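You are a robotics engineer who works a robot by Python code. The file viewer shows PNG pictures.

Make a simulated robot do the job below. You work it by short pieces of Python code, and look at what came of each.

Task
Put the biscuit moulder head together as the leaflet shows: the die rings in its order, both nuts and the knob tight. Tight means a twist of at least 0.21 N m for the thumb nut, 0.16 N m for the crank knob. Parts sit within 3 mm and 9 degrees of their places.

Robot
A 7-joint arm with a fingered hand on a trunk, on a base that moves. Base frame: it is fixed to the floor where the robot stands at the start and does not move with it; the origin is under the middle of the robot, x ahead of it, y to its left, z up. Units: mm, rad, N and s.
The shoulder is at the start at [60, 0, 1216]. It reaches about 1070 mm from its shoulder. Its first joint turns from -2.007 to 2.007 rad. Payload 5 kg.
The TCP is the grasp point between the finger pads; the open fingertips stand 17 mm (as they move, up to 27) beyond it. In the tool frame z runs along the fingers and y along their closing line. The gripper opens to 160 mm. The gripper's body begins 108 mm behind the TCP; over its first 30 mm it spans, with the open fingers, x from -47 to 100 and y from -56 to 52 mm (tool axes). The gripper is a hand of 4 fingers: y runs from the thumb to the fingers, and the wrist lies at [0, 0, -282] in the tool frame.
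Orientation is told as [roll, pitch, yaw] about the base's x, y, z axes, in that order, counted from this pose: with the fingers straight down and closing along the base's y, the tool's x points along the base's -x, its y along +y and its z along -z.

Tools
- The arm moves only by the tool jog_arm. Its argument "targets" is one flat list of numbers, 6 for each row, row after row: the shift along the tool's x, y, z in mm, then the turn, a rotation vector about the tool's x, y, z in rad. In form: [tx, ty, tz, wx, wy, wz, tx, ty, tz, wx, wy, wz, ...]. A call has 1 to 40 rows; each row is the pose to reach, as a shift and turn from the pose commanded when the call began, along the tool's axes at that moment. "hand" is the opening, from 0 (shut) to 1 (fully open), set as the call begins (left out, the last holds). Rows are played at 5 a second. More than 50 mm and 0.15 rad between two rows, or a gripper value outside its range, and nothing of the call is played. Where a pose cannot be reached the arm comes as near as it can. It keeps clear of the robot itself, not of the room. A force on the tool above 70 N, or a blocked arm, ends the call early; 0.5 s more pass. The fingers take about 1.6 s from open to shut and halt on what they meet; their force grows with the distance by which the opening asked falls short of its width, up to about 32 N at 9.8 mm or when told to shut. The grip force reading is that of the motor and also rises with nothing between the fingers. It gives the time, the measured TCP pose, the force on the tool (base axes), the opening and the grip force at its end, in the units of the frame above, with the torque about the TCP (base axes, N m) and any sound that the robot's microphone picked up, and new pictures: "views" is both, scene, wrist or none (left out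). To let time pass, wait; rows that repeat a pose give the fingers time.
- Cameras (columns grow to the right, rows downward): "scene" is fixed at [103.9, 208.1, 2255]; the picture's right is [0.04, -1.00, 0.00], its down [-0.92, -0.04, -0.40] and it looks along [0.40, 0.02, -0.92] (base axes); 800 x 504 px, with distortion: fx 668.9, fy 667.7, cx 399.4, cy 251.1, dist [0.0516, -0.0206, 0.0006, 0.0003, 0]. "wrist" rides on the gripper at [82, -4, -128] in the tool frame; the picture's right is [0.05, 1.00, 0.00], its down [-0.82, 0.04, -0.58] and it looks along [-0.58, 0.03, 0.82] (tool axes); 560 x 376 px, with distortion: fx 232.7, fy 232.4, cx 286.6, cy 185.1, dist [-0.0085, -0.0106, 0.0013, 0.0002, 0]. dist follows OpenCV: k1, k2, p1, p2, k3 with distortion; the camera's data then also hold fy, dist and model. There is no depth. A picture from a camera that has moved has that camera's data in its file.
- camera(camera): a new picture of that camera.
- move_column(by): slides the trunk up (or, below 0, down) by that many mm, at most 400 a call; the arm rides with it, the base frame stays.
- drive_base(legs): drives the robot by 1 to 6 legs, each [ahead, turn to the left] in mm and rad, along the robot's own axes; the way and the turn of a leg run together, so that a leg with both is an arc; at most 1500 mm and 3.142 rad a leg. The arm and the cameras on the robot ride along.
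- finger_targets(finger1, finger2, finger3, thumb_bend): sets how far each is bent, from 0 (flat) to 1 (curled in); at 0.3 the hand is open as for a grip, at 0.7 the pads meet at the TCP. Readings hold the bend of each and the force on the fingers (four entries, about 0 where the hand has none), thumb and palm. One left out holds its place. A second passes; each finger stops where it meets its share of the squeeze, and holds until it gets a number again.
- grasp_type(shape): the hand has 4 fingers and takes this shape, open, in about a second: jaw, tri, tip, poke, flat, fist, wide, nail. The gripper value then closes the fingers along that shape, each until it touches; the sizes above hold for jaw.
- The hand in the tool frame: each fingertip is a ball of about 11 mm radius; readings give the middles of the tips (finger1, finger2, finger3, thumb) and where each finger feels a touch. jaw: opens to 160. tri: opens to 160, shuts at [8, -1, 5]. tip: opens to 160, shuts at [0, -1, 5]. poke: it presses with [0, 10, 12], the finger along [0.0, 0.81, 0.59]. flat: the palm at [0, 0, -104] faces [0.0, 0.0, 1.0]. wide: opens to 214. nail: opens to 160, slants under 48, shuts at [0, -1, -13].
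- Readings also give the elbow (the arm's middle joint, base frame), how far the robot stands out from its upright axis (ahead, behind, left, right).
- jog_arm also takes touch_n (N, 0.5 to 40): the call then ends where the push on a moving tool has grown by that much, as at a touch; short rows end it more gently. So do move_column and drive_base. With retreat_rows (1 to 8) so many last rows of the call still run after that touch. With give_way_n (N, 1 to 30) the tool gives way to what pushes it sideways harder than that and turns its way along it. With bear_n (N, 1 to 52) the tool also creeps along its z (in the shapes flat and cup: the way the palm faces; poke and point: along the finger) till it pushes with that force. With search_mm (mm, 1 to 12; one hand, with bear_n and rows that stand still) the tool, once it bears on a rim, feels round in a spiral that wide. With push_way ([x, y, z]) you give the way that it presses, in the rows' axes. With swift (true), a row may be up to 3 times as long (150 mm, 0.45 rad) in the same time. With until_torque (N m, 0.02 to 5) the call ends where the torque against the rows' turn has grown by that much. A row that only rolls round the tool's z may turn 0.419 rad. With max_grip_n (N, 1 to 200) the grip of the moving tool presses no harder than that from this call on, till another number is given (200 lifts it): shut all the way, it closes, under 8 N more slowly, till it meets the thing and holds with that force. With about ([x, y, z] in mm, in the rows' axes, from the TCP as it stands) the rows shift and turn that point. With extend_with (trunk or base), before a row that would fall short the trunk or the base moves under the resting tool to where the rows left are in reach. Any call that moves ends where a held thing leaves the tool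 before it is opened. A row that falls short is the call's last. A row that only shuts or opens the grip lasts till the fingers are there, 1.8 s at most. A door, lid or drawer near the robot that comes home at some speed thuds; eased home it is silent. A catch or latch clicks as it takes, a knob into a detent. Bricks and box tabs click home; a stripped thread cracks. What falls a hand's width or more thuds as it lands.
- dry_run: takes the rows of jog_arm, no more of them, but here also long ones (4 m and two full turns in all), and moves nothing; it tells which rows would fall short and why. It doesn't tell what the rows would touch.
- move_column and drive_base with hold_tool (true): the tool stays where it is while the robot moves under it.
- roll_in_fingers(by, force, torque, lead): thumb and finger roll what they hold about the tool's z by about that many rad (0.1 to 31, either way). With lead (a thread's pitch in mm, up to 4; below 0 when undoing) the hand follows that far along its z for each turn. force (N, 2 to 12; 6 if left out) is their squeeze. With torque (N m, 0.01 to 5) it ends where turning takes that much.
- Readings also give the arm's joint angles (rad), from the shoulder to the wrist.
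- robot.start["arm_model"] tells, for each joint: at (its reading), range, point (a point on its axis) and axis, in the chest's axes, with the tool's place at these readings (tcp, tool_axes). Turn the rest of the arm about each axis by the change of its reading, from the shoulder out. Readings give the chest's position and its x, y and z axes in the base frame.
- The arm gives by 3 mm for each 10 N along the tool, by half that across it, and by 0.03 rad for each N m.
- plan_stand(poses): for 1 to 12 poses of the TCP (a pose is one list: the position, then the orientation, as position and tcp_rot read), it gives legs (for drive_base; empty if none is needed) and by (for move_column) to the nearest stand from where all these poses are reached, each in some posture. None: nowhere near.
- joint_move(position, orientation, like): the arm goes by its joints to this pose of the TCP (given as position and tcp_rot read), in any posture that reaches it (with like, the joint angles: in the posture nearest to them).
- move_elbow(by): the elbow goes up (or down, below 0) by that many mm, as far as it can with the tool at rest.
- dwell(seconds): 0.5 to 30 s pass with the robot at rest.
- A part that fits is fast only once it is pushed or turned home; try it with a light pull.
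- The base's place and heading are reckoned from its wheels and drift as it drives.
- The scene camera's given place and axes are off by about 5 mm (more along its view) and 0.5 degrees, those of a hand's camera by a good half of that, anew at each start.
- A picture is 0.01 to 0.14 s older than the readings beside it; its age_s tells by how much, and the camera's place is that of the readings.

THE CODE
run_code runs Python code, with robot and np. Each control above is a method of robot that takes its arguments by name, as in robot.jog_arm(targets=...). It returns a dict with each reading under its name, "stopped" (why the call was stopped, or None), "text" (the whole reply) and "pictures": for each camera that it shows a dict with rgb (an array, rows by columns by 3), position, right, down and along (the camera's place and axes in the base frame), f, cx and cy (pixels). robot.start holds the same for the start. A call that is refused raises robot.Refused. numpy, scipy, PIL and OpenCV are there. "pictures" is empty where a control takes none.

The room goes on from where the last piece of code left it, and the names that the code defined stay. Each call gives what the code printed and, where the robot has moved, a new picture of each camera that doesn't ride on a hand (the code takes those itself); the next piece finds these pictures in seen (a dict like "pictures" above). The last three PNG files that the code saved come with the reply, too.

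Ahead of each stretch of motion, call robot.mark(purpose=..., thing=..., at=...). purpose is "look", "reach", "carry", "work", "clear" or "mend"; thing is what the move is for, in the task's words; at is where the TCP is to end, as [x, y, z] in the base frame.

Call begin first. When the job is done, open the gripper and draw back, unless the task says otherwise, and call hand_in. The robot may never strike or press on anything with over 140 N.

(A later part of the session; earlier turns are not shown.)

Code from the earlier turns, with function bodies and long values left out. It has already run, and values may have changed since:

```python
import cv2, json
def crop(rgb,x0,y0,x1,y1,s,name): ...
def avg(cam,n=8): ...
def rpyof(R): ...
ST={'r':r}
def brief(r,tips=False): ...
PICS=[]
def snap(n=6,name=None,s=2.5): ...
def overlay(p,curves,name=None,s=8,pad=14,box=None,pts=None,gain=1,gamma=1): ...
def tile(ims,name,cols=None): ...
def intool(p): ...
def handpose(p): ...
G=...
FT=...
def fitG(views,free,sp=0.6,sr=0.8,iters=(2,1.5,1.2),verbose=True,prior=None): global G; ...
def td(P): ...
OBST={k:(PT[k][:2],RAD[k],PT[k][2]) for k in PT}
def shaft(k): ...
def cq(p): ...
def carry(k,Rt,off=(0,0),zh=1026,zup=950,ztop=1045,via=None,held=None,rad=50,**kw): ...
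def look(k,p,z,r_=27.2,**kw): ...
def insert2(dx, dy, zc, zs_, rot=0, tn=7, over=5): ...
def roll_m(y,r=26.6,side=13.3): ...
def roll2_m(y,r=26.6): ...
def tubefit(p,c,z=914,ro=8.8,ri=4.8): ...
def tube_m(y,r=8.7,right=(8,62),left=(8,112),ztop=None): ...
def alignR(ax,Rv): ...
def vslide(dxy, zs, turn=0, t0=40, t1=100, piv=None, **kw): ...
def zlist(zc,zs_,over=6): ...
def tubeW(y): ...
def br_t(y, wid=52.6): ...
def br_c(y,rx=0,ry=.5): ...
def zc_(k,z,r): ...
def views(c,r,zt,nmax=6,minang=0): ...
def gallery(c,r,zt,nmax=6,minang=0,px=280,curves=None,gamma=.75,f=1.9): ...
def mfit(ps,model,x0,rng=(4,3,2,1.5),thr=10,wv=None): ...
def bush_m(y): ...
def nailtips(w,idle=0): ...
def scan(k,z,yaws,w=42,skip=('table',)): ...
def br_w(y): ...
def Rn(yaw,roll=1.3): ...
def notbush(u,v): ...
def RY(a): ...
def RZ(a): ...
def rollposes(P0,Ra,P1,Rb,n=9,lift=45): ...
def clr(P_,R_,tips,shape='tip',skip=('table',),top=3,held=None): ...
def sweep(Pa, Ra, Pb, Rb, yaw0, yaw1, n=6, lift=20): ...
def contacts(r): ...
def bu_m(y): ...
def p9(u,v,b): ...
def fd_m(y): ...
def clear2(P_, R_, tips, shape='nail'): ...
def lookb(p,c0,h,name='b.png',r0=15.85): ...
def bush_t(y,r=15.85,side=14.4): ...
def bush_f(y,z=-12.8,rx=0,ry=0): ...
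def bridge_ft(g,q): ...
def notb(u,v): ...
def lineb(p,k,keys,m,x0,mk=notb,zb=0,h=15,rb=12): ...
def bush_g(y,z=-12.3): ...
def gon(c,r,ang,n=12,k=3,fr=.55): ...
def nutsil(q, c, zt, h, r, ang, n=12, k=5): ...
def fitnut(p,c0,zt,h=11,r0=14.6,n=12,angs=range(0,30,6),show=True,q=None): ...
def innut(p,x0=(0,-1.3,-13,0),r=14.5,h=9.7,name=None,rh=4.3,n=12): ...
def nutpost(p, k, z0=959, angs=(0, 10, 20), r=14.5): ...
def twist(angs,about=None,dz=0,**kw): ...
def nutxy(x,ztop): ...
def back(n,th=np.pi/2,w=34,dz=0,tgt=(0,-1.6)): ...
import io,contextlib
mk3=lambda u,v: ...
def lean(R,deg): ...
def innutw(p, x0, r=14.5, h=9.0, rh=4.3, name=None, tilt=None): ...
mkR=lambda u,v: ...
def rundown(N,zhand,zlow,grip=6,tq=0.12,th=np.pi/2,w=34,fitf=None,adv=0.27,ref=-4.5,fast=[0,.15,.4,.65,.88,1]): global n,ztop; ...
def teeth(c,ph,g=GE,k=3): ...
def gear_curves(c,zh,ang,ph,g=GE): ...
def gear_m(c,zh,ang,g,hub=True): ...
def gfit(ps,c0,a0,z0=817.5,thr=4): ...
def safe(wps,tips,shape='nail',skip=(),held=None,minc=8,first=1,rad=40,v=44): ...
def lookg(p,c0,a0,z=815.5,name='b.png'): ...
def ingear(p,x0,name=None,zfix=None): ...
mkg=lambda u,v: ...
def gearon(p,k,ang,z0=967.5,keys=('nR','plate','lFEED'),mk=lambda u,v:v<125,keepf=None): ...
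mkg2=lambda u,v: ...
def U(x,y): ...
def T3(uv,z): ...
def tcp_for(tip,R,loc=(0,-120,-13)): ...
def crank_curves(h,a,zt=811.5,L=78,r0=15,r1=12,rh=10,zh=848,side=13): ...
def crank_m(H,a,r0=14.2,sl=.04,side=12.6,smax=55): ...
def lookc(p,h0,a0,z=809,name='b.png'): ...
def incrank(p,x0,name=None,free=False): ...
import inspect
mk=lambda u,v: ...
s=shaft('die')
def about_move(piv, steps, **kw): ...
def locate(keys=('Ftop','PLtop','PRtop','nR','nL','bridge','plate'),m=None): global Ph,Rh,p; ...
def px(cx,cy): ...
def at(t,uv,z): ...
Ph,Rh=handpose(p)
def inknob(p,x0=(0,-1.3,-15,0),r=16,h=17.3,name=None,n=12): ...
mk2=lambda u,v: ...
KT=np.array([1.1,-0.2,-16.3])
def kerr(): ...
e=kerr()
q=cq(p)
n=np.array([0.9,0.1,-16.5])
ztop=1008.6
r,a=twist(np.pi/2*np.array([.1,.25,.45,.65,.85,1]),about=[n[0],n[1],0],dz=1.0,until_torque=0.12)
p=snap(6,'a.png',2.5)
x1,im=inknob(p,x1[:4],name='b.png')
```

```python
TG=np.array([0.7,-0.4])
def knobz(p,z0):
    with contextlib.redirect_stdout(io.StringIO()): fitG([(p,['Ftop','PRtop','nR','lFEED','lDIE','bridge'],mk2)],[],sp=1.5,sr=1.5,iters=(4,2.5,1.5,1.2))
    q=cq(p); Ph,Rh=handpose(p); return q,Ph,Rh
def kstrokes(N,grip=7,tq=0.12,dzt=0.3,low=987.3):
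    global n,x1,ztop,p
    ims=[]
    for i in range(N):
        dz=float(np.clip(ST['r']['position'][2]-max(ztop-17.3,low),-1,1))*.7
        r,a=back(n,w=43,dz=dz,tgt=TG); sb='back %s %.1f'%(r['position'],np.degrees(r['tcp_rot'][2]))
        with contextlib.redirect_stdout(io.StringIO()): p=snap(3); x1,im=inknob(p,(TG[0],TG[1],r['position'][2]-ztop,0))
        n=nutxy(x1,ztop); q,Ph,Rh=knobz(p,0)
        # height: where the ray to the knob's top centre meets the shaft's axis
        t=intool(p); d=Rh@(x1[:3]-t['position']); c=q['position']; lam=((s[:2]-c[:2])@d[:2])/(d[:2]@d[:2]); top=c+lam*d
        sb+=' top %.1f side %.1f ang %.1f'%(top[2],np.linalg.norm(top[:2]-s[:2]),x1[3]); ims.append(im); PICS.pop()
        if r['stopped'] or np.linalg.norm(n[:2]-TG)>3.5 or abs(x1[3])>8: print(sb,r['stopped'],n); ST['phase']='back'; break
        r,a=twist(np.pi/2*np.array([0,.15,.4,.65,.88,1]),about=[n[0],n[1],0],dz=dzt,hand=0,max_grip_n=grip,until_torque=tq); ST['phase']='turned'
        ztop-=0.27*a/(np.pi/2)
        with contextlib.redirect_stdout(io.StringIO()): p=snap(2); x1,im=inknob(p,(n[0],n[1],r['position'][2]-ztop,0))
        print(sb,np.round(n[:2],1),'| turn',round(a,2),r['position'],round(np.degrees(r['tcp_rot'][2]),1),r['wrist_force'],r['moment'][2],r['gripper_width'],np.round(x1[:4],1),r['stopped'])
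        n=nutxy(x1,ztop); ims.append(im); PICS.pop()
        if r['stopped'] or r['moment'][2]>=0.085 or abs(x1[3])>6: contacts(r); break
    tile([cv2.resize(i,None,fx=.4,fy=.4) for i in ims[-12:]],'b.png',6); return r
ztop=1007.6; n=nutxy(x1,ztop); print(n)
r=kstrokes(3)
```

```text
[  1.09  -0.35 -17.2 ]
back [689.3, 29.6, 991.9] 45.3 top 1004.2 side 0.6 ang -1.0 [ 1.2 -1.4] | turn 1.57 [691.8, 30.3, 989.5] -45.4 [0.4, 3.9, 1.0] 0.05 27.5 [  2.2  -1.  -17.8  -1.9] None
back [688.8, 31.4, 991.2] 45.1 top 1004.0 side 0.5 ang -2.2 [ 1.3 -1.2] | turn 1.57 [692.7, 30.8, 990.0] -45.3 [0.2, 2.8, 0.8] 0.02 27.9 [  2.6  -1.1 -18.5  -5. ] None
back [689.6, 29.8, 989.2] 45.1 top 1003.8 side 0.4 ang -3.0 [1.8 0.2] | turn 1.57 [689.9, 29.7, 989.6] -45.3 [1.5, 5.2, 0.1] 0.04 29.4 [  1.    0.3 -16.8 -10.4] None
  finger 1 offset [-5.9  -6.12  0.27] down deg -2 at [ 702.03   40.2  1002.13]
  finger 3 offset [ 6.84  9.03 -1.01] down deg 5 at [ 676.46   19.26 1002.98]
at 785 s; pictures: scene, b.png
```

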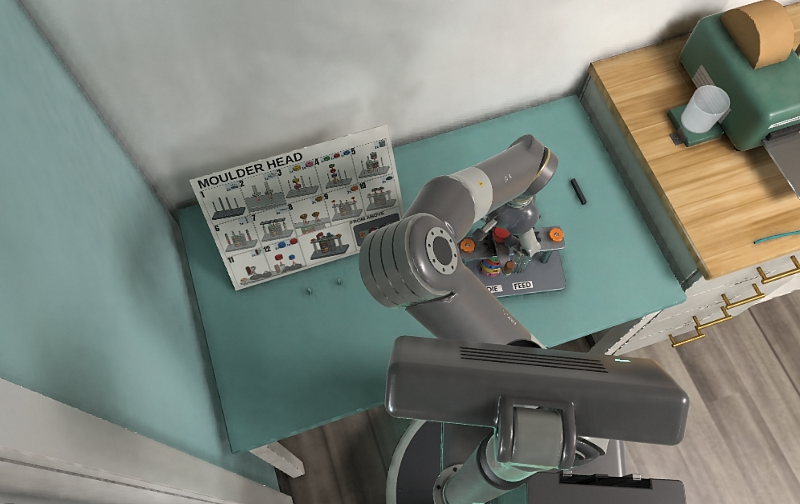

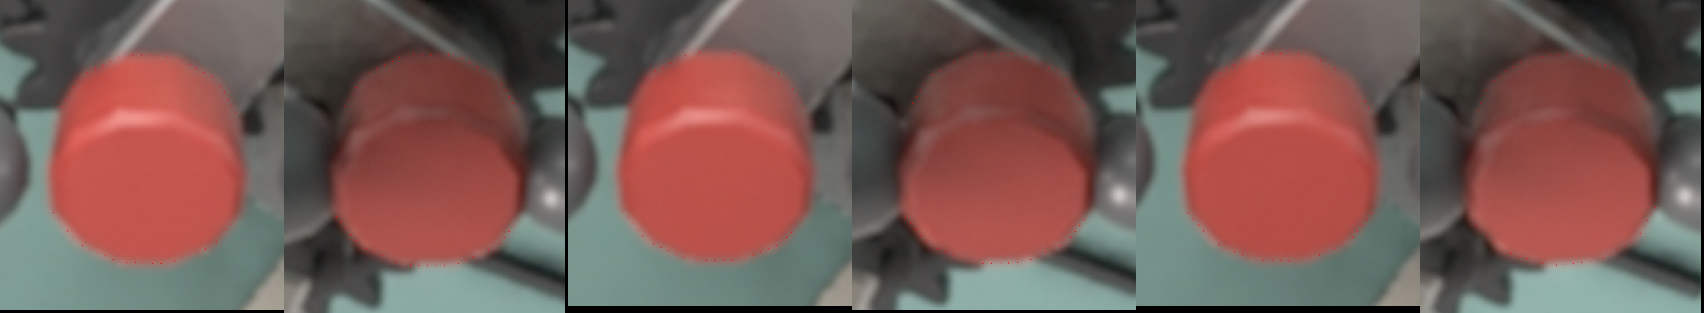

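```python
def kstrokes(N,grip=10,tq=0.12,dzt=0.3,low=987.3,end=-45):
    global n,x1,ztop,p
    ims=[]
    for i in range(N):
        if ST['phase']!='back':
            yaw=np.degrees(rpyof(ST['cR'])[2]); th=-x1[3]+30*np.floor((56-yaw+x1[3])/30)
            dz=float(np.clip(ST['r']['position'][2]-max(ztop-17.3,low),-1,1))*.7
            r,a=back(n,th=np.radians(th),w=43,dz=dz,tgt=TG)
        r=ST['r']; sb='back %s %.1f'%(r['position'],np.degrees(r['tcp_rot'][2]))
        with contextlib.redirect_stdout(io.StringIO()): p=snap(3); x1,im=inknob(p,(TG[0],TG[1],r['position'][2]-ztop,0))
        n=nutxy(x1,ztop); q,Ph,Rh=knobz(p,0)
        t=intool(p); d=Rh@(x1[:3]-t['position']); c=q['position']; lam=((s[:2]-c[:2])@d[:2])/(d[:2]@d[:2]); top=c+lam*d
        sb+=' top %.1f side %.1f ang %.1f'%(top[2],np.linalg.norm(top[:2]-s[:2]),x1[3]); ims.append(im); PICS.pop()
        if r['stopped'] or np.linalg.norm(n[:2]-TG)>3.5 or abs(x1[3])>8: print(sb,r['stopped'],n); ST['phase']='back'; break
        th=np.radians(np.degrees(rpyof(ST['cR'])[2])-end)
        r,a=twist(th*np.array([0,.16,.39,.63,.86,1]),about=[n[0],n[1],0],dz=dzt,hand=0,max_grip_n=grip,until_torque=tq); ST['phase']='turned'
        ztop-=0.27*a/(np.pi/2)
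        with contextlib.redirect_stdout(io.StringIO()): p=snap(3); x1,im=inknob(p,(n[0],n[1],r['position'][2]-ztop,-2))
        print(sb,np.round(n[:2],1),'| turn',round(a,2),r['position'],round(np.degrees(r['tcp_rot'][2]),1),r['wrist_force'],r['moment'][2],r['gripper_width'],np.round(x1[:4],1),r['stopped'])
        n=nutxy(x1,ztop); ims.append(im); PICS.pop()
        if r['stopped'] or r['moment'][2]>=0.09 or abs(x1[3])>8: contacts(r); break
    tile([cv2.resize(i,None,fx=.4,fy=.4) for i in ims[-12:]],'b.png',6); return r
r=kstrokes(5)
```

```text
refused row 3 steps farther than a row can; nothing moved
Traceback (most recent call last):
  File "code284", line 23, in <module>
    r=kstrokes(5)
  File "code284", line 8, in kstrokes
    r,a=back(n,th=np.radians(th),w=43,dz=dz,tgt=TG)
        ~~~~^^^^^^^^^^^^^^^^^^^^^^^^^^^^^^^^^^^^^^^
  File "code188", line 9, in back
    print('refused',e); return twist(angs,about=[a[0],a[1],0],hand=w/160)
                               ~~~~~^^^^^^^^^^^^^^^^^^^^^^^^^^^^^^^^^^^^^
  File "code187", line 7, in twist
    r=robot.jog_arm(targets=[float(v) for v in rows],**kw)
Refused: row 3 steps farther than a row can; nothing moved
at 785 s; pictures: scene
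```

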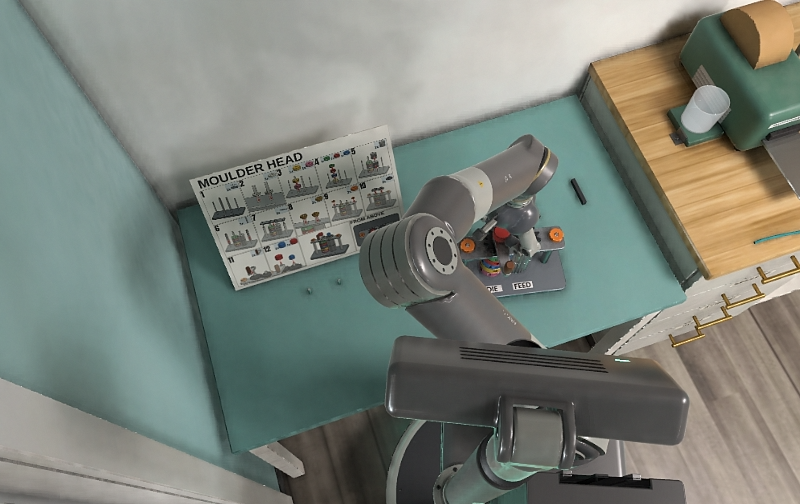

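```python
def back(n,th=np.pi/2,w=34,dz=0,tgt=(0,-1.6)):
    c,s_=np.cos(th),np.sin(th); Rm=np.array([[c,-s_],[s_,c]])
    a=np.linalg.solve(np.eye(2)-Rm,np.array(tgt)-Rm@np.array(n[:2]))
    return twist(-th*np.array([0,.16,.39,.63,.86,1])*1.0 if th<1.73 else -th*np.array([0,.17,.395,.62,.845,1]),about=[a[0],a[1],0],dz=dz,hand=w/160)
src=inspect.getsource(kstrokes).replace('[0,.16,.39,.63,.86,1]','[0,.17,.395,.62,.845,1]')
exec(src)
r=kstrokes(5)
```

```text
back [687.3, 30.2, 989.9] 55.7 top 1003.2 side 0.7 ang 3.4 [ 0.3 -1. ] | turn 1.75 [691.3, 30.8, 989.1] -45.1 [-1.0, 4.8, 0.2] 0.02 27.3 [  1.5  -0.6 -18.5   1.8] None
back [689.7, 31.7, 989.1] 43.4 top 1003.0 side 0.5 ang -0.1 [ 2.2 -0.7] | turn 1.54 [689.8, 28.7, 989.0] -45.0 [-1.0, 7.9, 0.2] 0.02 28.2 [  3.    0.4 -19.4  -6.4] None
back [687.7, 29.3, 990.1] 51.6 top 1003.1 side 0.2 ang 1.0 [ 0.6 -0.2] | turn 1.68 [690.5, 29.5, 988.6] -45.3 [-1.2, 3.8, 0.5] 0.0 27.8 [  2.    0.2 -19.    2.1] None
back [689.5, 30.0, 988.5] 43.1 top 1002.6 side 0.4 ang -1.0 [ 1.3 -0.4] | turn 1.53 [689.4, 31.0, 989.4] -45.1 [0.2, 5.1, 0.2] 0.04 27.1 [  3.5   0.  -20.   -0.1] None
back [688.7, 29.6, 988.0] 45.3 top 1002.4 side 0.3 ang -1.7 [0.6 0.5] | turn 1.57 [690.1, 29.3, 988.5] -45.4 [1.4, 5.3, -0.2] 0.05 27.9 [  2.2   0.3 -19.9  -2. ] None
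at 814 s; pictures: scene, b.png
```

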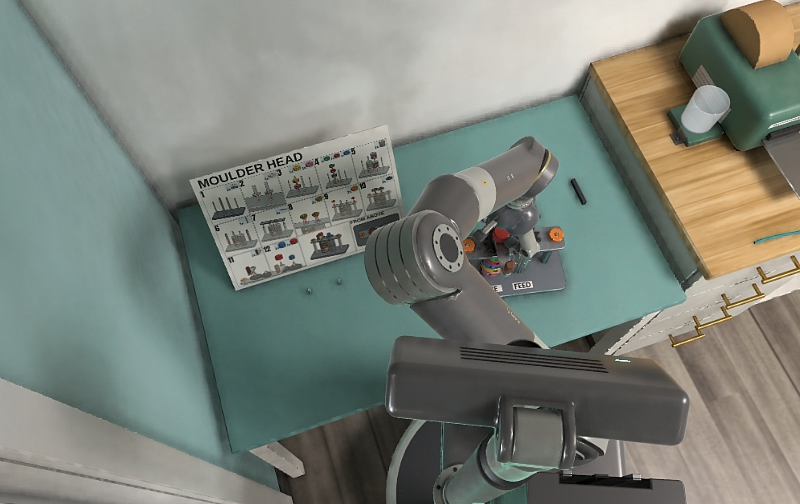

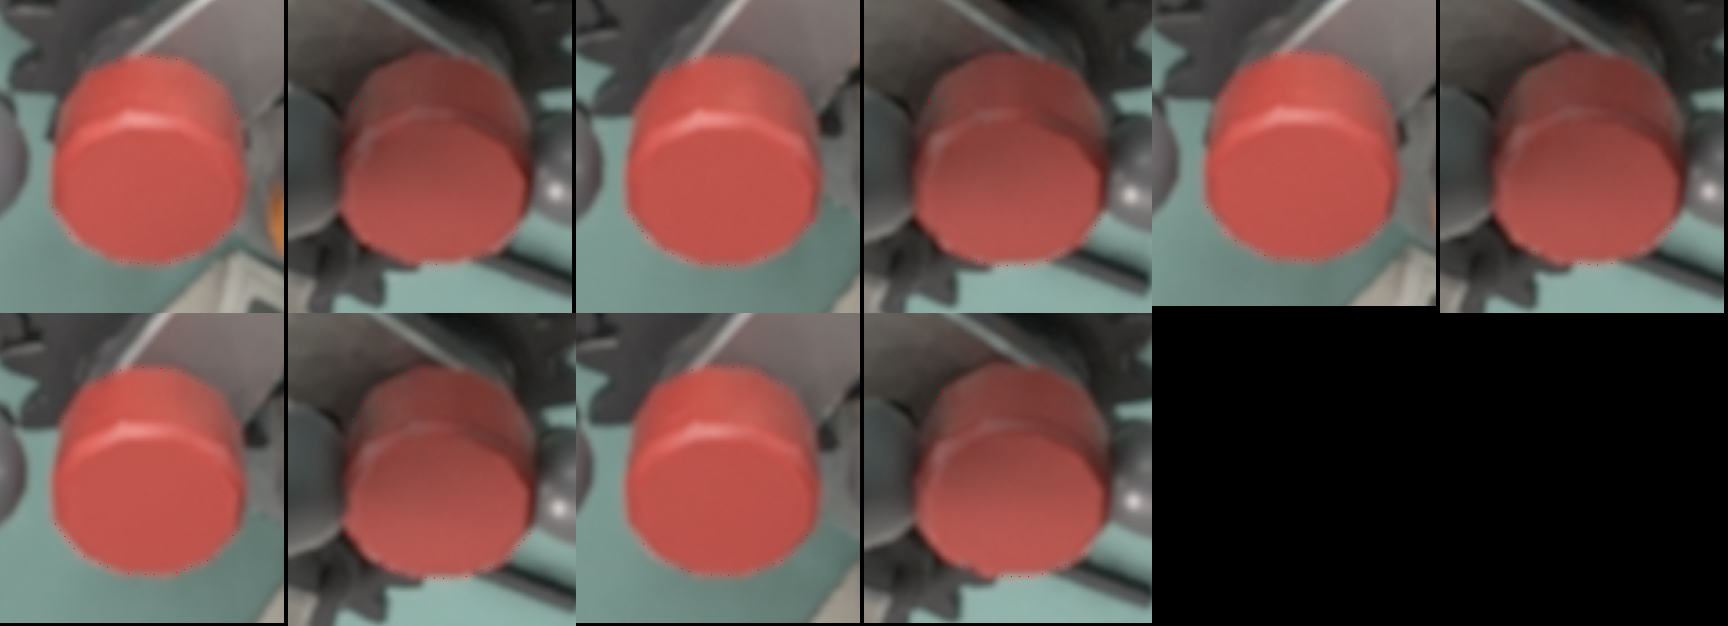

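```python
src=src.replace('about=[n[0],n[1],0],dz=dzt','about=[n[0]-0.7,n[1],0],dz=dzt'); exec(src)
r=kstrokes(6,dzt=0.2)
```

```text
back [688.2, 29.0, 987.6] 47.3 top 1002.3 side 0.2 ang 1.0 [0.7 0.2] | turn 1.61 [688.0, 31.0, 986.4] -45.0 [0.0, 3.0, 0.1] 0.03 28.1 [  1.2   0.4 -19.6  -1.6] None
back [689.7, 30.2, 988.4] 46.9 top 1001.9 side 0.5 ang -1.3 [ 1.7 -0.3] | turn 1.6 [691.3, 29.2, 988.1] -45.3 [2.2, 1.6, 0.9] -0.01 27.4 [  3.7  -0.2 -19.4  -1.7] None
back [689.1, 32.3, 987.1] 47.0 top 1001.3 side 0.4 ang 0.1 [ 2.7 -1.3] | turn 1.6 [691.2, 29.2, 986.7] -45.6 [1.7, 6.1, 0.7] 0.05 26.7 [  3.6  -0.6 -19.5   0.5] None
back [688.2, 30.1, 987.9] 44.7 top 1000.9 side 0.5 ang 0.0 [ 0.2 -1.3] | turn 1.56 [691.1, 30.6, 986.5] -45.1 [-0.3, 1.7, -0.2] 0.05 27.1 [  2.4  -1.2 -19.4   0.1] None
back [690.6, 31.7, 987.5] 44.8 top 1000.8 side 0.5 ang -1.7 [ 2.9 -1.9] | turn 1.57 [692.1, 30.6, 987.3] -45.3 [0.7, 3.8, 0.2] 0.03 26.0 [  3.4  -1.7 -18.2  -1.4] None
back [689.0, 30.9, 987.9] 46.7 top 1000.6 side 0.3 ang 0.1 [ 1.  -0.8] | turn 1.6 [689.7, 30.1, 987.2] -45.2 [0.4, 3.8, -0.2] 0.06 26.9 [  2.4  -0.7 -17.8  -1.2] None
at 845 s; pictures: scene, b.png
```

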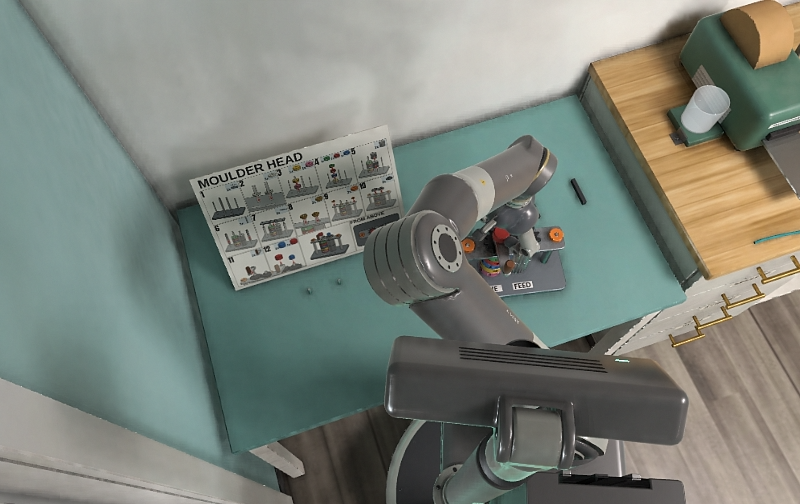

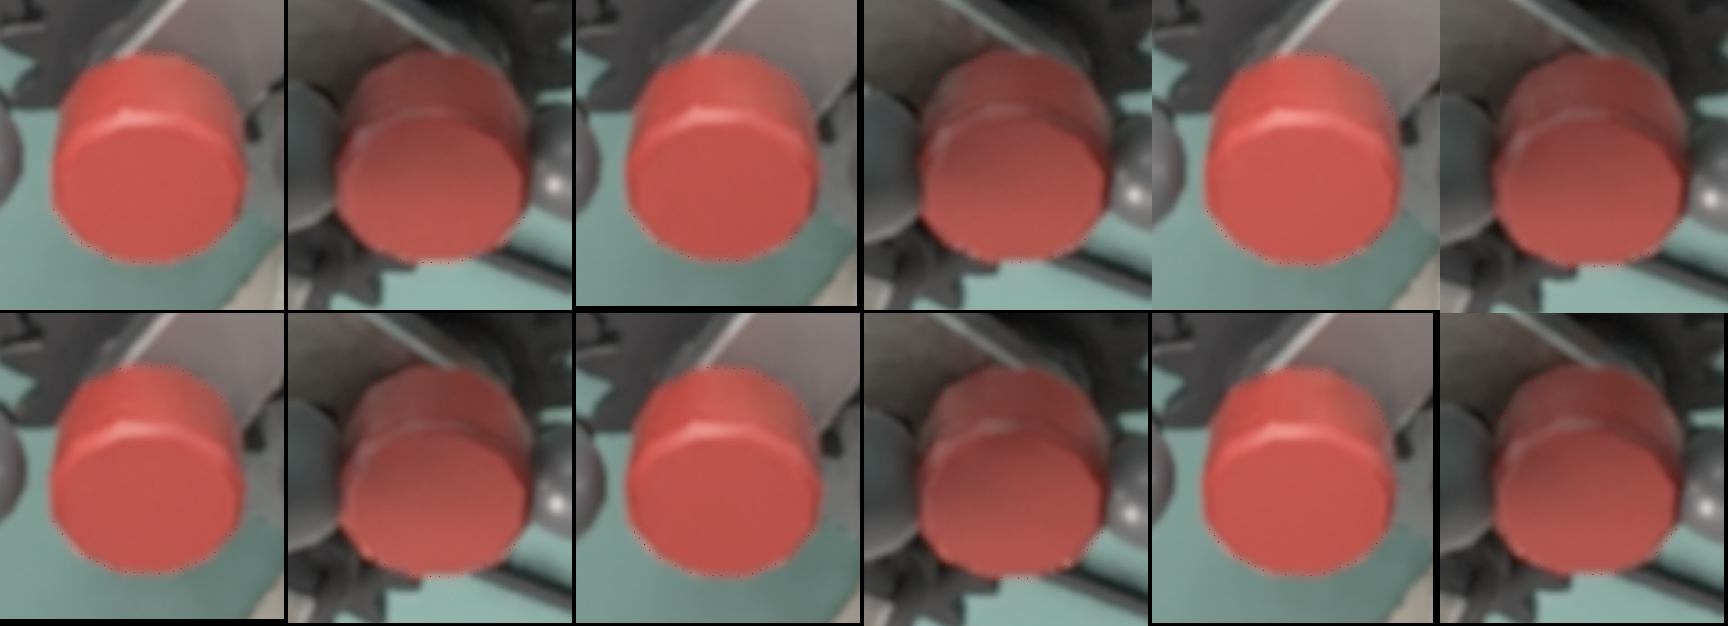

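```python
contacts(r); brief(r,True)
r=kstrokes(4,grip=11,tq=0.11,dzt=0.2,low=986.8); brief(r,True)
```

```text
finger 1 offset [-5.75 -6.12 -0.41] down deg 3 at [700.34  40.17 999.39]
  finger 3 offset [ 7.31  6.69 -0.08] down deg 0 at [ 677.41   17.39 1000.77]
t 844.7 P [689.7, 30.1, 987.2] rpy [  0.7   0.7 -45.2] F [0.4, 3.8, -0.2] M [-0.03, -0.04, 0.06] w 26.9 gf 10.3 q [-1.25  0.76 -1.29  2.26 -1.85 -1.09  1.96] chestz 1217.9 ['touch: [-, [-0.2, 14.8, -12.0], -, [-0.2, -17.5, -13.8]]', "joints allow a turn about the tool's z of: [1.047, -5.585]"]
   tips [[30.3, 95.4, 5.0], [0.1, 23.2, -12.3], [-30.3, 94.4, 4.4], [0.2, -27.4, -14.0]] ff [0.1, 10.2, 0.0, 0.1, 7.0, 0.0] bend [0.26, 0.69, 0.26, 0.52]
back [687.6, 31.4, 987.1] 46.4 top 1000.3 side 0.3 ang -0.0 [ 2.  -2.3] | turn 1.57 [691.8, 31.7, 986.6] -43.7 [-0.5, 3.5, -0.1] 0.19 26.2 [  2.7  -1.9 -18.   -3.8] stopped in row 6: the torque grew by the amount asked; the commanded pose is now the measured one
  finger 1 offset [-4.67 -6.48  0.58] down deg -4 at [702.24  41.12 999.09]
  finger 3 offset [ 5.72  7.   -0.37] down deg 2 at [ 678.     17.92 1000.63]
t 850.3 P [691.8, 31.7, 986.6] rpy [  0.8   0.6 -43.7] F [-0.5, 3.5, -0.1] M [-0.01, -0.03, 0.19] w 26.2 gf 11.0 q [-1.24  0.75 -1.28  2.26 -1.85 -1.08  1.93] chestz 1217.3 ['touch: [-, [-0.9, 14.2, -12.3], -, [0.6, -19.3, -14.3]]', "joints allow a turn about the tool's z of: [1.047, -5.585]", 'stopped in row 6: the torque grew by the amount asked; the commanded pose is now the measured one']
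   tips [[30.0, 94.3, 4.0], [0.2, 22.1, -11.6], [-30.1, 95.5, 5.3], [-0.1, -28.3, -14.8]] ff [0.0, 11.6, 0.0, 0.1, 9.6, 0.0] bend [0.27, 0.7, 0.26, 0.52]
at 850 s; pictures: scene, b.png
```

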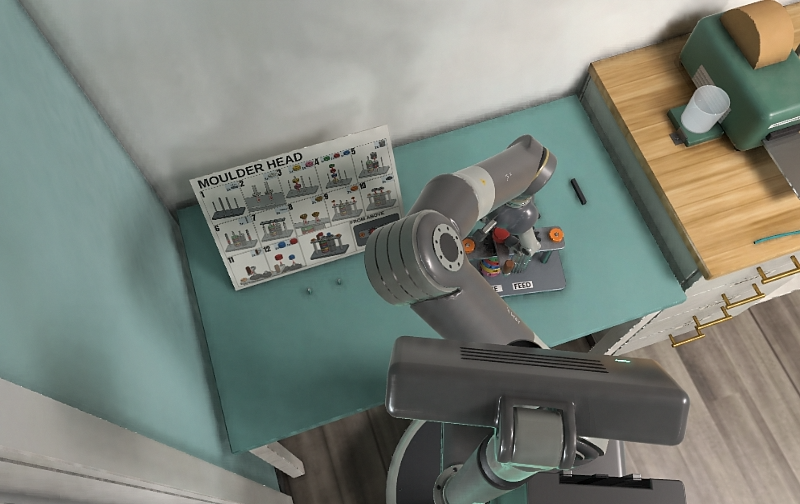

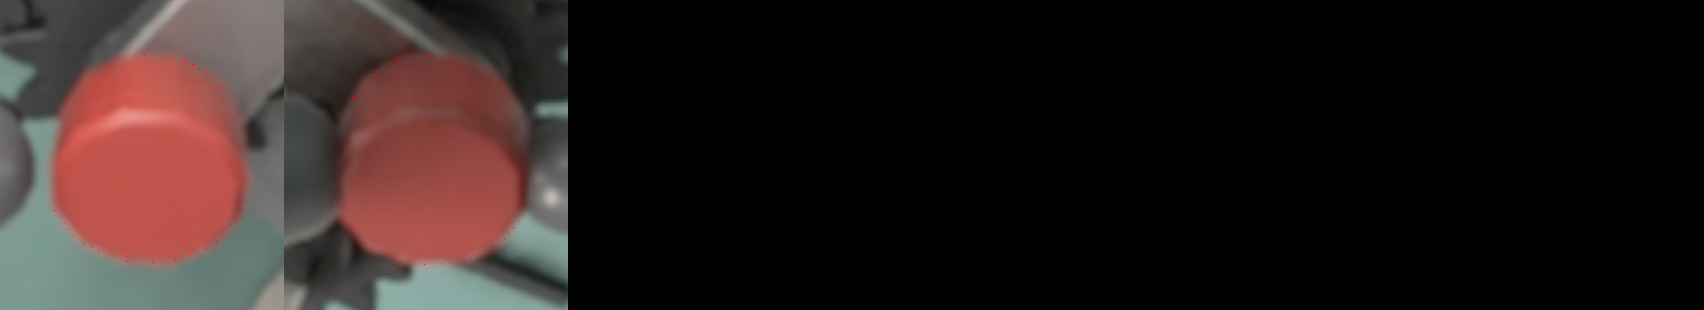

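```python
th=90-x1[3]
r,a=back(n,th=np.radians(th),w=43,dz=0.3,tgt=TG); brief(r)
p=snap(4); x1,im=inknob(p,(TG[0],TG[1],r['position'][2]-ztop,0)); n=nutxy(x1,ztop); a0=x1[3]; y0=np.degrees(r['tcp_rot'][2])
q,Ph,Rh=knobz(p,0); sn=Rh.T@(np.r_[s[:2],997]-Ph); print(n,sn, 'knob angle (cw)',a0-np.degrees(rpyof(Rh))[2])
assert np.linalg.norm(n[:2]-TG)<3.5 and abs(a0)<7
r,a=twist([0,0]+list(np.arange(1,15)*0.04),about=[(n[0]+sn[0])/2,(n[1]+sn[1])/2,0],hand=0,max_grip_n=24,until_torque=0.24); brief(r,True); contacts(r); print(a)
p=snap(4); x1,im2=inknob(p,x1[:4]); q,Ph,Rh=knobz(p,0); print('knob angle (cw)',x1[3]-np.degrees(rpyof(Rh))[2]); tile([im,im2],'b.png',2); crop(p['rgb'],0,0,560,376,2.5,'a.png')
```

```text
t 852.8 P [688.1, 31.3, 986.1] rpy [ 0.4 -0.9 50.5] F [0.3, 1.0, -1.0] M [-0.02, -0.03, 0.01] w 42.8 gf 0.0 q [-1.15  0.59 -1.13  2.27 -2.08 -0.91  0.38] chestz 1217.3 ["joints allow a turn about the tool's z of: [2.618, -3.84]"]
in hand [  2.25  -1.62 -17.91  -0.71  16.39] 0.1 50 ray [277.4 189.9]
[  1.87  -1.62 -17.39] [  0.49  -1.02 -13.1 ] knob angle (cw) -50.91250702521744
t 855.3 P [688.2, 31.3, 986.0] rpy [ 0.6 -0.6 47. ] F [-0.5, -0.5, -0.5] M [-0.04, 0.01, 0.16] w 25.4 gf 23.5 q [-1.16  0.6  -1.14  2.27 -2.07 -0.92  0.43] chestz 1217.3 ['touch: [-, [0.1, 14.1, -11.7], -, [-0.2, -17.3, -13.9]]', "joints allow a turn about the tool's z of: [2.618, -4.014]", 'stopped in row 5: the torque grew by the amount asked; the commanded pose is now the measured one']
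   tips [[30.5, 99.7, 2.3], [0.2, 21.3, -11.8], [-30.6, 95.4, 4.4], [0.0, -27.6, -15.0]] ff [0.0, 21.3, 0.0, 0.1, 21.4, 0.0] bend [0.22, 0.7, 0.26, 0.52]
  finger 1 offset [ 5.34 -4.83 -0.17] down deg 1 at [677.81  40.66 997.84]
  finger 3 offset [-7.4   7.18 -0.99] down deg 6 at [701.    19.45 999.73]
0.060034924858504084
in hand [  2.4   -1.61 -18.25  -2.7   16.81] 0.1 50 ray [277.4 190. ]
knob angle (cw) -49.505262368560025
at 855 s; pictures: scene, b.png, a.png
```

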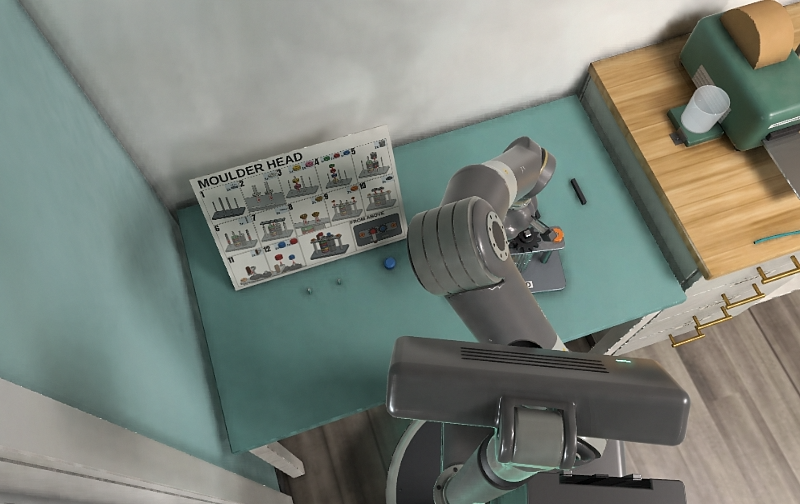

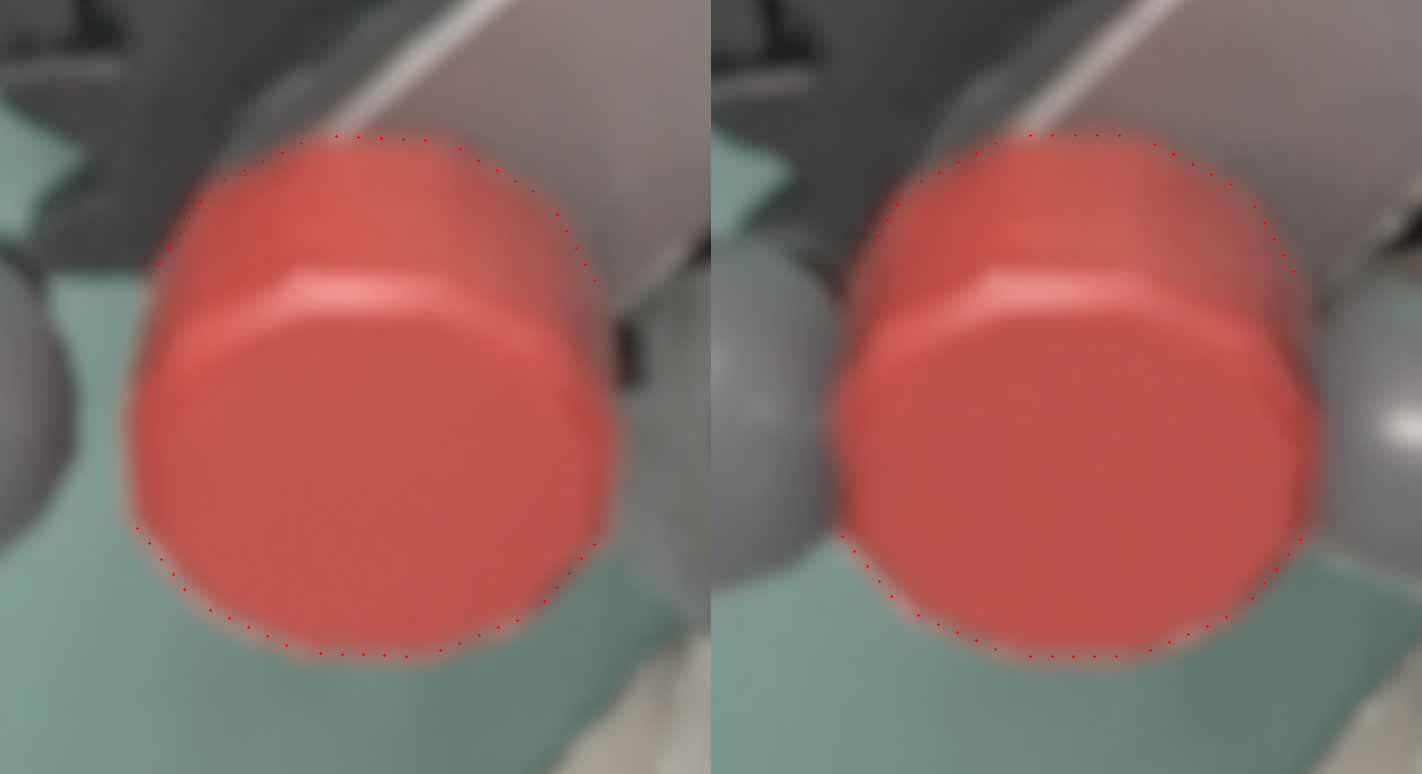

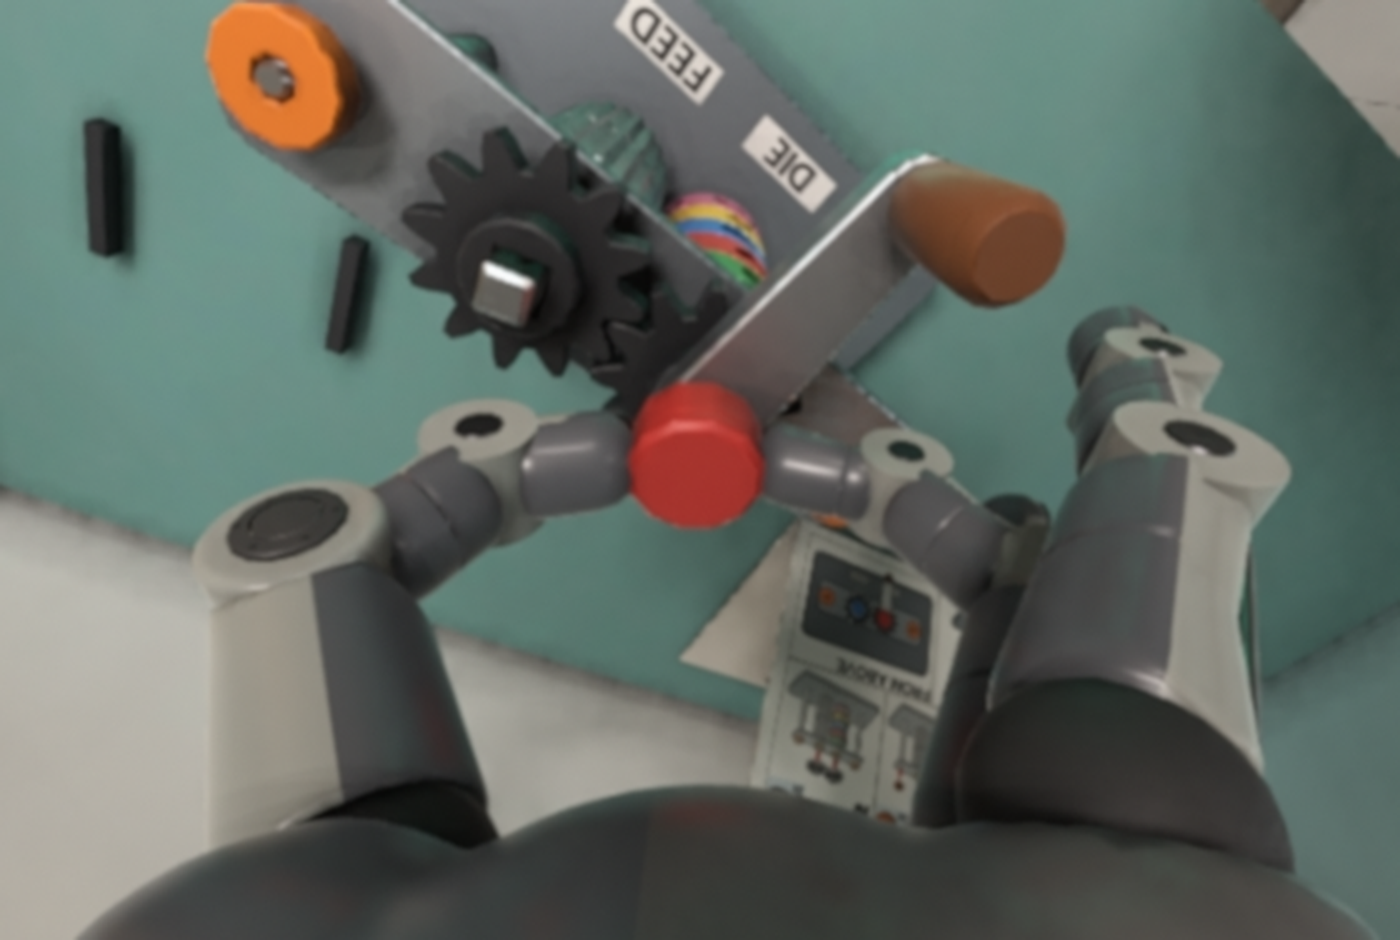

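```python
r,a=twist(list(np.arange(1,11)*0.02),about=[1.0,-1.3,0],until_torque=0.13); brief(r,True); contacts(r); print(a,r['text'][-300:])
p=snap(4); x1,im2=inknob(p,x1[:4]); q,Ph,Rh=knobz(p,0); print('knob angle (cw)',x1[3]-np.degrees(rpyof(Rh))[2])
```

```text
t 856.4 P [688.2, 31.3, 986.0] rpy [ 0.5 -0.7 46. ] F [-0.4, -1.5, 0.1] M [0.06, 0.01, 0.16] w 25.4 gf 24.5 q [-1.16  0.6  -1.14  2.27 -2.06 -0.92  0.45] chestz 1217.3 ['touch: [-, [0.1, 13.5, -11.6], -, [-1.0, -17.8, -13.3]]', "joints allow a turn about the tool's z of: [2.618, -4.014]", 'stopped in row 3: the torque grew by the amount asked; the commanded pose is now the measured one']
   tips [[30.0, 95.3, 4.4], [0.2, 21.3, -11.8], [-30.0, 95.0, 4.1], [0.0, -27.6, -15.0]] ff [0.0, 21.3, 0.1, 0.1, 21.6, 0.0] bend [0.27, 0.7, 0.27, 0.52]
  finger 1 offset [ 5.68 -5.34 -0.27] down deg 2 at [678.4   40.43 997.72]
  finger 3 offset [-6.35  7.55 -1.6 ] down deg 9 at [701.68  19.46 999.15]
0.0179884997820294 0]
robot x, y, heading: [235.3, -47.8, 0.01]
stands out: [531.0, 302.0, 345.0, 345.0]
chest position: [234.4, -43.8, 1217.3]
chest axes: [[1.0, 0.0048, 0.0], [-0.0048, 1.0, -0.0001], [0.0, 0.0001, 1.0]]
stopped in row 3: the torque grew by the amount asked; the commanded pose is now the measured one
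in hand [  2.38  -1.62 -18.22  -2.85  16.83] 0.11 50 ray [277.4 190. ]
knob angle (cw) -48.5489573446184
at 856 s; pictures: scene
```

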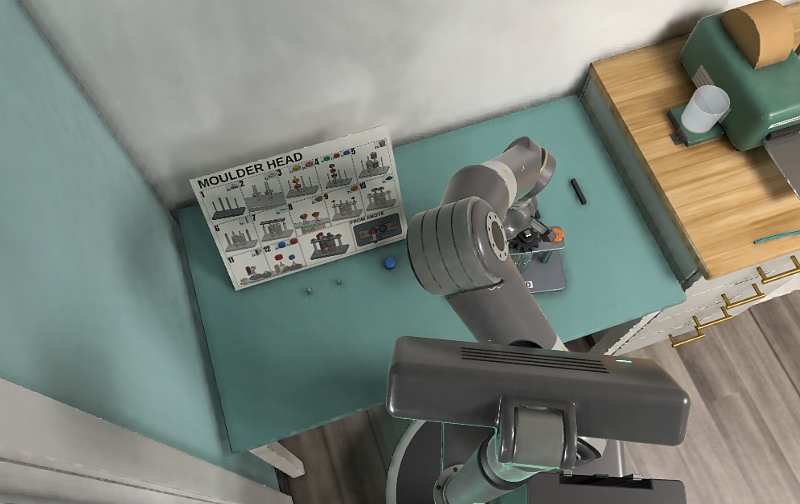

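```python
r,a=twist([.018,.036,.054,.07,.07,.07],about=[1.0,-1.3,0],until_torque=0.22); brief(r,True); print(a)
p=snap(4); x1,im2=inknob(p,x1[:4]); q,Ph,Rh=knobz(p,0); print('knob angle (cw)',x1[3]-np.degrees(rpyof(Rh))[2])
print([k for k in p['r'].keys()])
print([robot.camera(camera='wrist').get('moment') for i in range(8)])
```

```text
t 858.5 P [688.3, 31.4, 986.0] rpy [ 0.5 -0.7 42.1] F [-0.5, -1.2, 0.0] M [-0.04, 0.02, 0.26] w 25.4 gf 24.2 q [-1.16  0.61 -1.15  2.26 -2.05 -0.92  0.52] chestz 1217.3 ['mean force: [0.0, -0.49, -0.13]', 'touch: [-, [-1.3, 14.6, -11.9], -, [1.0, -18.2, -13.9]]', "joints allow a turn about the tool's z of: [2.443, -4.014]"]
   tips [[30.0, 95.3, 4.4], [0.2, 21.3, -11.8], [-30.0, 95.0, 4.1], [0.0, -27.6, -15.0]] ff [0.1, 21.9, 0.0, 0.1, 22.4, 0.0] bend [0.27, 0.7, 0.27, 0.52]
0.07
in hand [  2.3   -1.65 -18.16  -3.93  16.9 ] 0.12 50 ray [277.4 190.1]
knob angle (cw) -45.763600574224206
['stopped', 'text', 't', 'position', 'tcp_rot', 'wrist_force', 'mean force', 'moment', 'gripper_width', 'finger_force', 'shape', 'bend', 'finger forces', 'fingertips', 'touch', 'joint angles', 'elbow', "joints allow a turn about the tool's z of", 'trunk travel left (down, up)', 'robot x, y, heading', 'stands out', 'chest position', 'chest axes']
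[None, None, None, None, None, None, None, None]
at 859 s; pictures: scene
```

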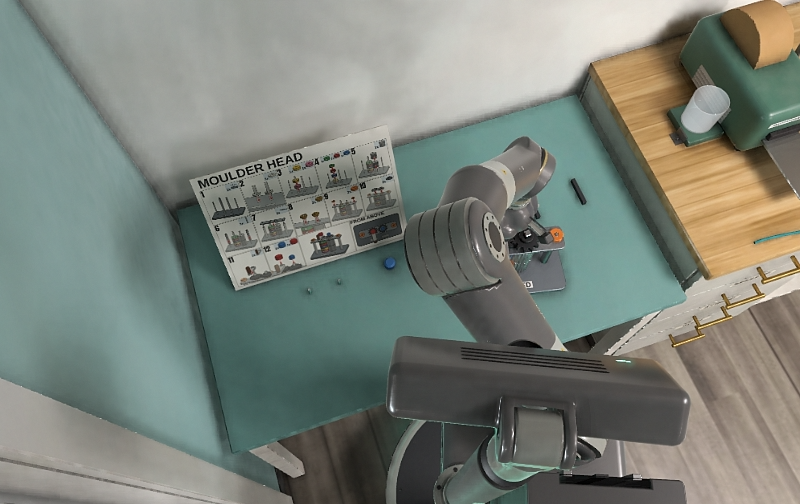

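```python
OBST['knobf']=(s[:2],16.6,1004.5); OBST['handle']=(np.array([611.9,16.0]),10,1023)
C=np.array([689.3,263.3]); f=shaft('feed'); print(td(np.array([[*C,800]])))
for yaw in range(-100,261,20):
    print(yaw,clr([*C,798],Rn(yaw),nailtips(37,0),'nail',skip=('table','cap'),top=2),'|',clr([*f[:2],971],Rn(yaw),nailtips(37,0),'nail',skip=('table','feed','hubF'),top=2),clr([*f[:2],971],Rn(yaw),nailtips(25,2),'nail',skip=('feed','hubF'),top=2))
S=avg('scene'); crop(S['rgb'],340,210,440,290,12,'a.png')
crop(robot.start['pictures']['scene']['rgb'],0,0,800,504,1.5,'b.png')
```

```text
[[ -1.93 299.97]]
-100 [('leaf', -8.0, 10), ('plate', 76.3, 21)] | [('gearF', 8.3, 24), ('handle', 10.5, 28)] [('gearF', 8.4, 24), ('handle', 11.5, 28)]
-80 [('leaf', -11.5, 22), ('peg1', 89.8, 4)] | [('gearF', 8.3, 24), ('bushF', 22.2, 12)] [('gearF', 8.4, 24), ('bushF', 20.8, 12)]
-60 [('leaf', -12.9, 10), ('peg1', 90.3, 4)] | [('gearF', 8.3, 24), ('gearD', 18.4, 12)] [('gearF', 8.4, 24), ('gearD', 18.0, 12)]
-40 [('leaf', -8.9, 9), ('plate', 72.0, 28)] | [('gearF', 8.3, 24), ('gearD', 12.2, 12)] [('gearF', 8.4, 24), ('gearD', 13.1, 12)]
-20 [('leaf', -10.4, 22), ('peg1', 47.1, 9)] | [('knobf', 0.5, 14), ('ck0', 3.3, 14)] [('knobf', 0.7, 14), ('gearD', 0.8, 6)]
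0 [('leaf', -9.4, 20), ('peg1', 6.6, 7)] | [('knobf', -12.0, 14), ('die', -9.3, 14)] [('knobf', -12.0, 14), ('ck0', -9.3, 14)]
20 [('peg1', 5.5, 6), ('leaf', 12.8, 18)] | [('knobf', -12.0, 14), ('die', -9.4, 14)] [('knobf', -12.0, 14), ('ck0', -9.3, 14)]
40 [('peg1', -8.5, 18), ('leaf', 23.6, 26)] | [('ck2', -9.2, 14), ('ck1', -7.6, 14)] [('handle', -12.0, 9), ('ck5', -11.0, 6)]
60 [('leaf', 8.8, 26), ('peg1', 30.4, 20)] | [('ck3', 1.3, 14), ('ck2', 2.0, 14)] [('handle', 1.7, 10), ('ck5', 4.0, 8)]
80 [('leaf', -2.2, 26), ('B8', 48.0, 4)] | [('handle', -12.0, 21), ('gearF', 8.3, 24)] [('handle', -12.0, 20), ('ck5', -11.0, 18)]
100 [('leaf', -8.2, 26), ('B8', 54.3, 4)] | [('gearF', 8.3, 24), ('handle', 10.2, 22)] [('handle', 7.7, 22), ('gearF', 8.4, 24)]
120 [('leaf', -8.6, 26), ('plate', 43.3, 6)] | [('gearF', 8.3, 24), ('gearD', 18.3, 24)] [('gearF', 8.4, 24), ('gearD', 17.8, 24)]
140 [('leaf', -3.1, 26), ('plate', 11.2, 6)] | [('gearF', 8.3, 24), ('gearD', 11.5, 24)] [('gearF', 8.4, 24), ('gearD', 12.3, 24)]
160 [('plate', -7.4, 6), ('leaf', 7.4, 26)] | [('knobf', 1.0, 26), ('ck0', 3.7, 26)] [('knobf', 0.4, 26), ('ck0', 3.2, 26)]
180 [('plate', -8.2, 6), ('B8', 19.7, 18)] | [('knobf', -12.0, 26), ('die', -10.3, 26)] [('knobf', -12.0, 26), ('ck0', -9.6, 26)]
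200 [('plate', -8.2, 18), ('leaf', 17.7, 4)] | [('knobf', -12.0, 26), ('die', -10.5, 26)] [('knobf', -12.0, 26), ('ck0', -9.6, 26)]
220 [('plate', -7.3, 18), ('leaf', 12.6, 10)] | [('ck2', -9.8, 26), ('ck1', -8.5, 26)] [('ck2', -8.2, 26), ('ck1', -7.0, 26)]
240 [('leaf', -8.8, 10), ('plate', 35.5, 18)] | [('ck3', -1.5, 26), ('handle', 0.8, 28)] [('handle', 2.6, 28), ('ck2', 2.7, 26)]
260 [('leaf', -8.0, 10), ('plate', 76.3, 21)] | [('gearF', 8.3, 24), ('handle', 10.5, 28)] [('gearF', 8.4, 24), ('handle', 11.5, 28)]
0.7171529636009093
at 859 s; pictures: a.png, b.png
```

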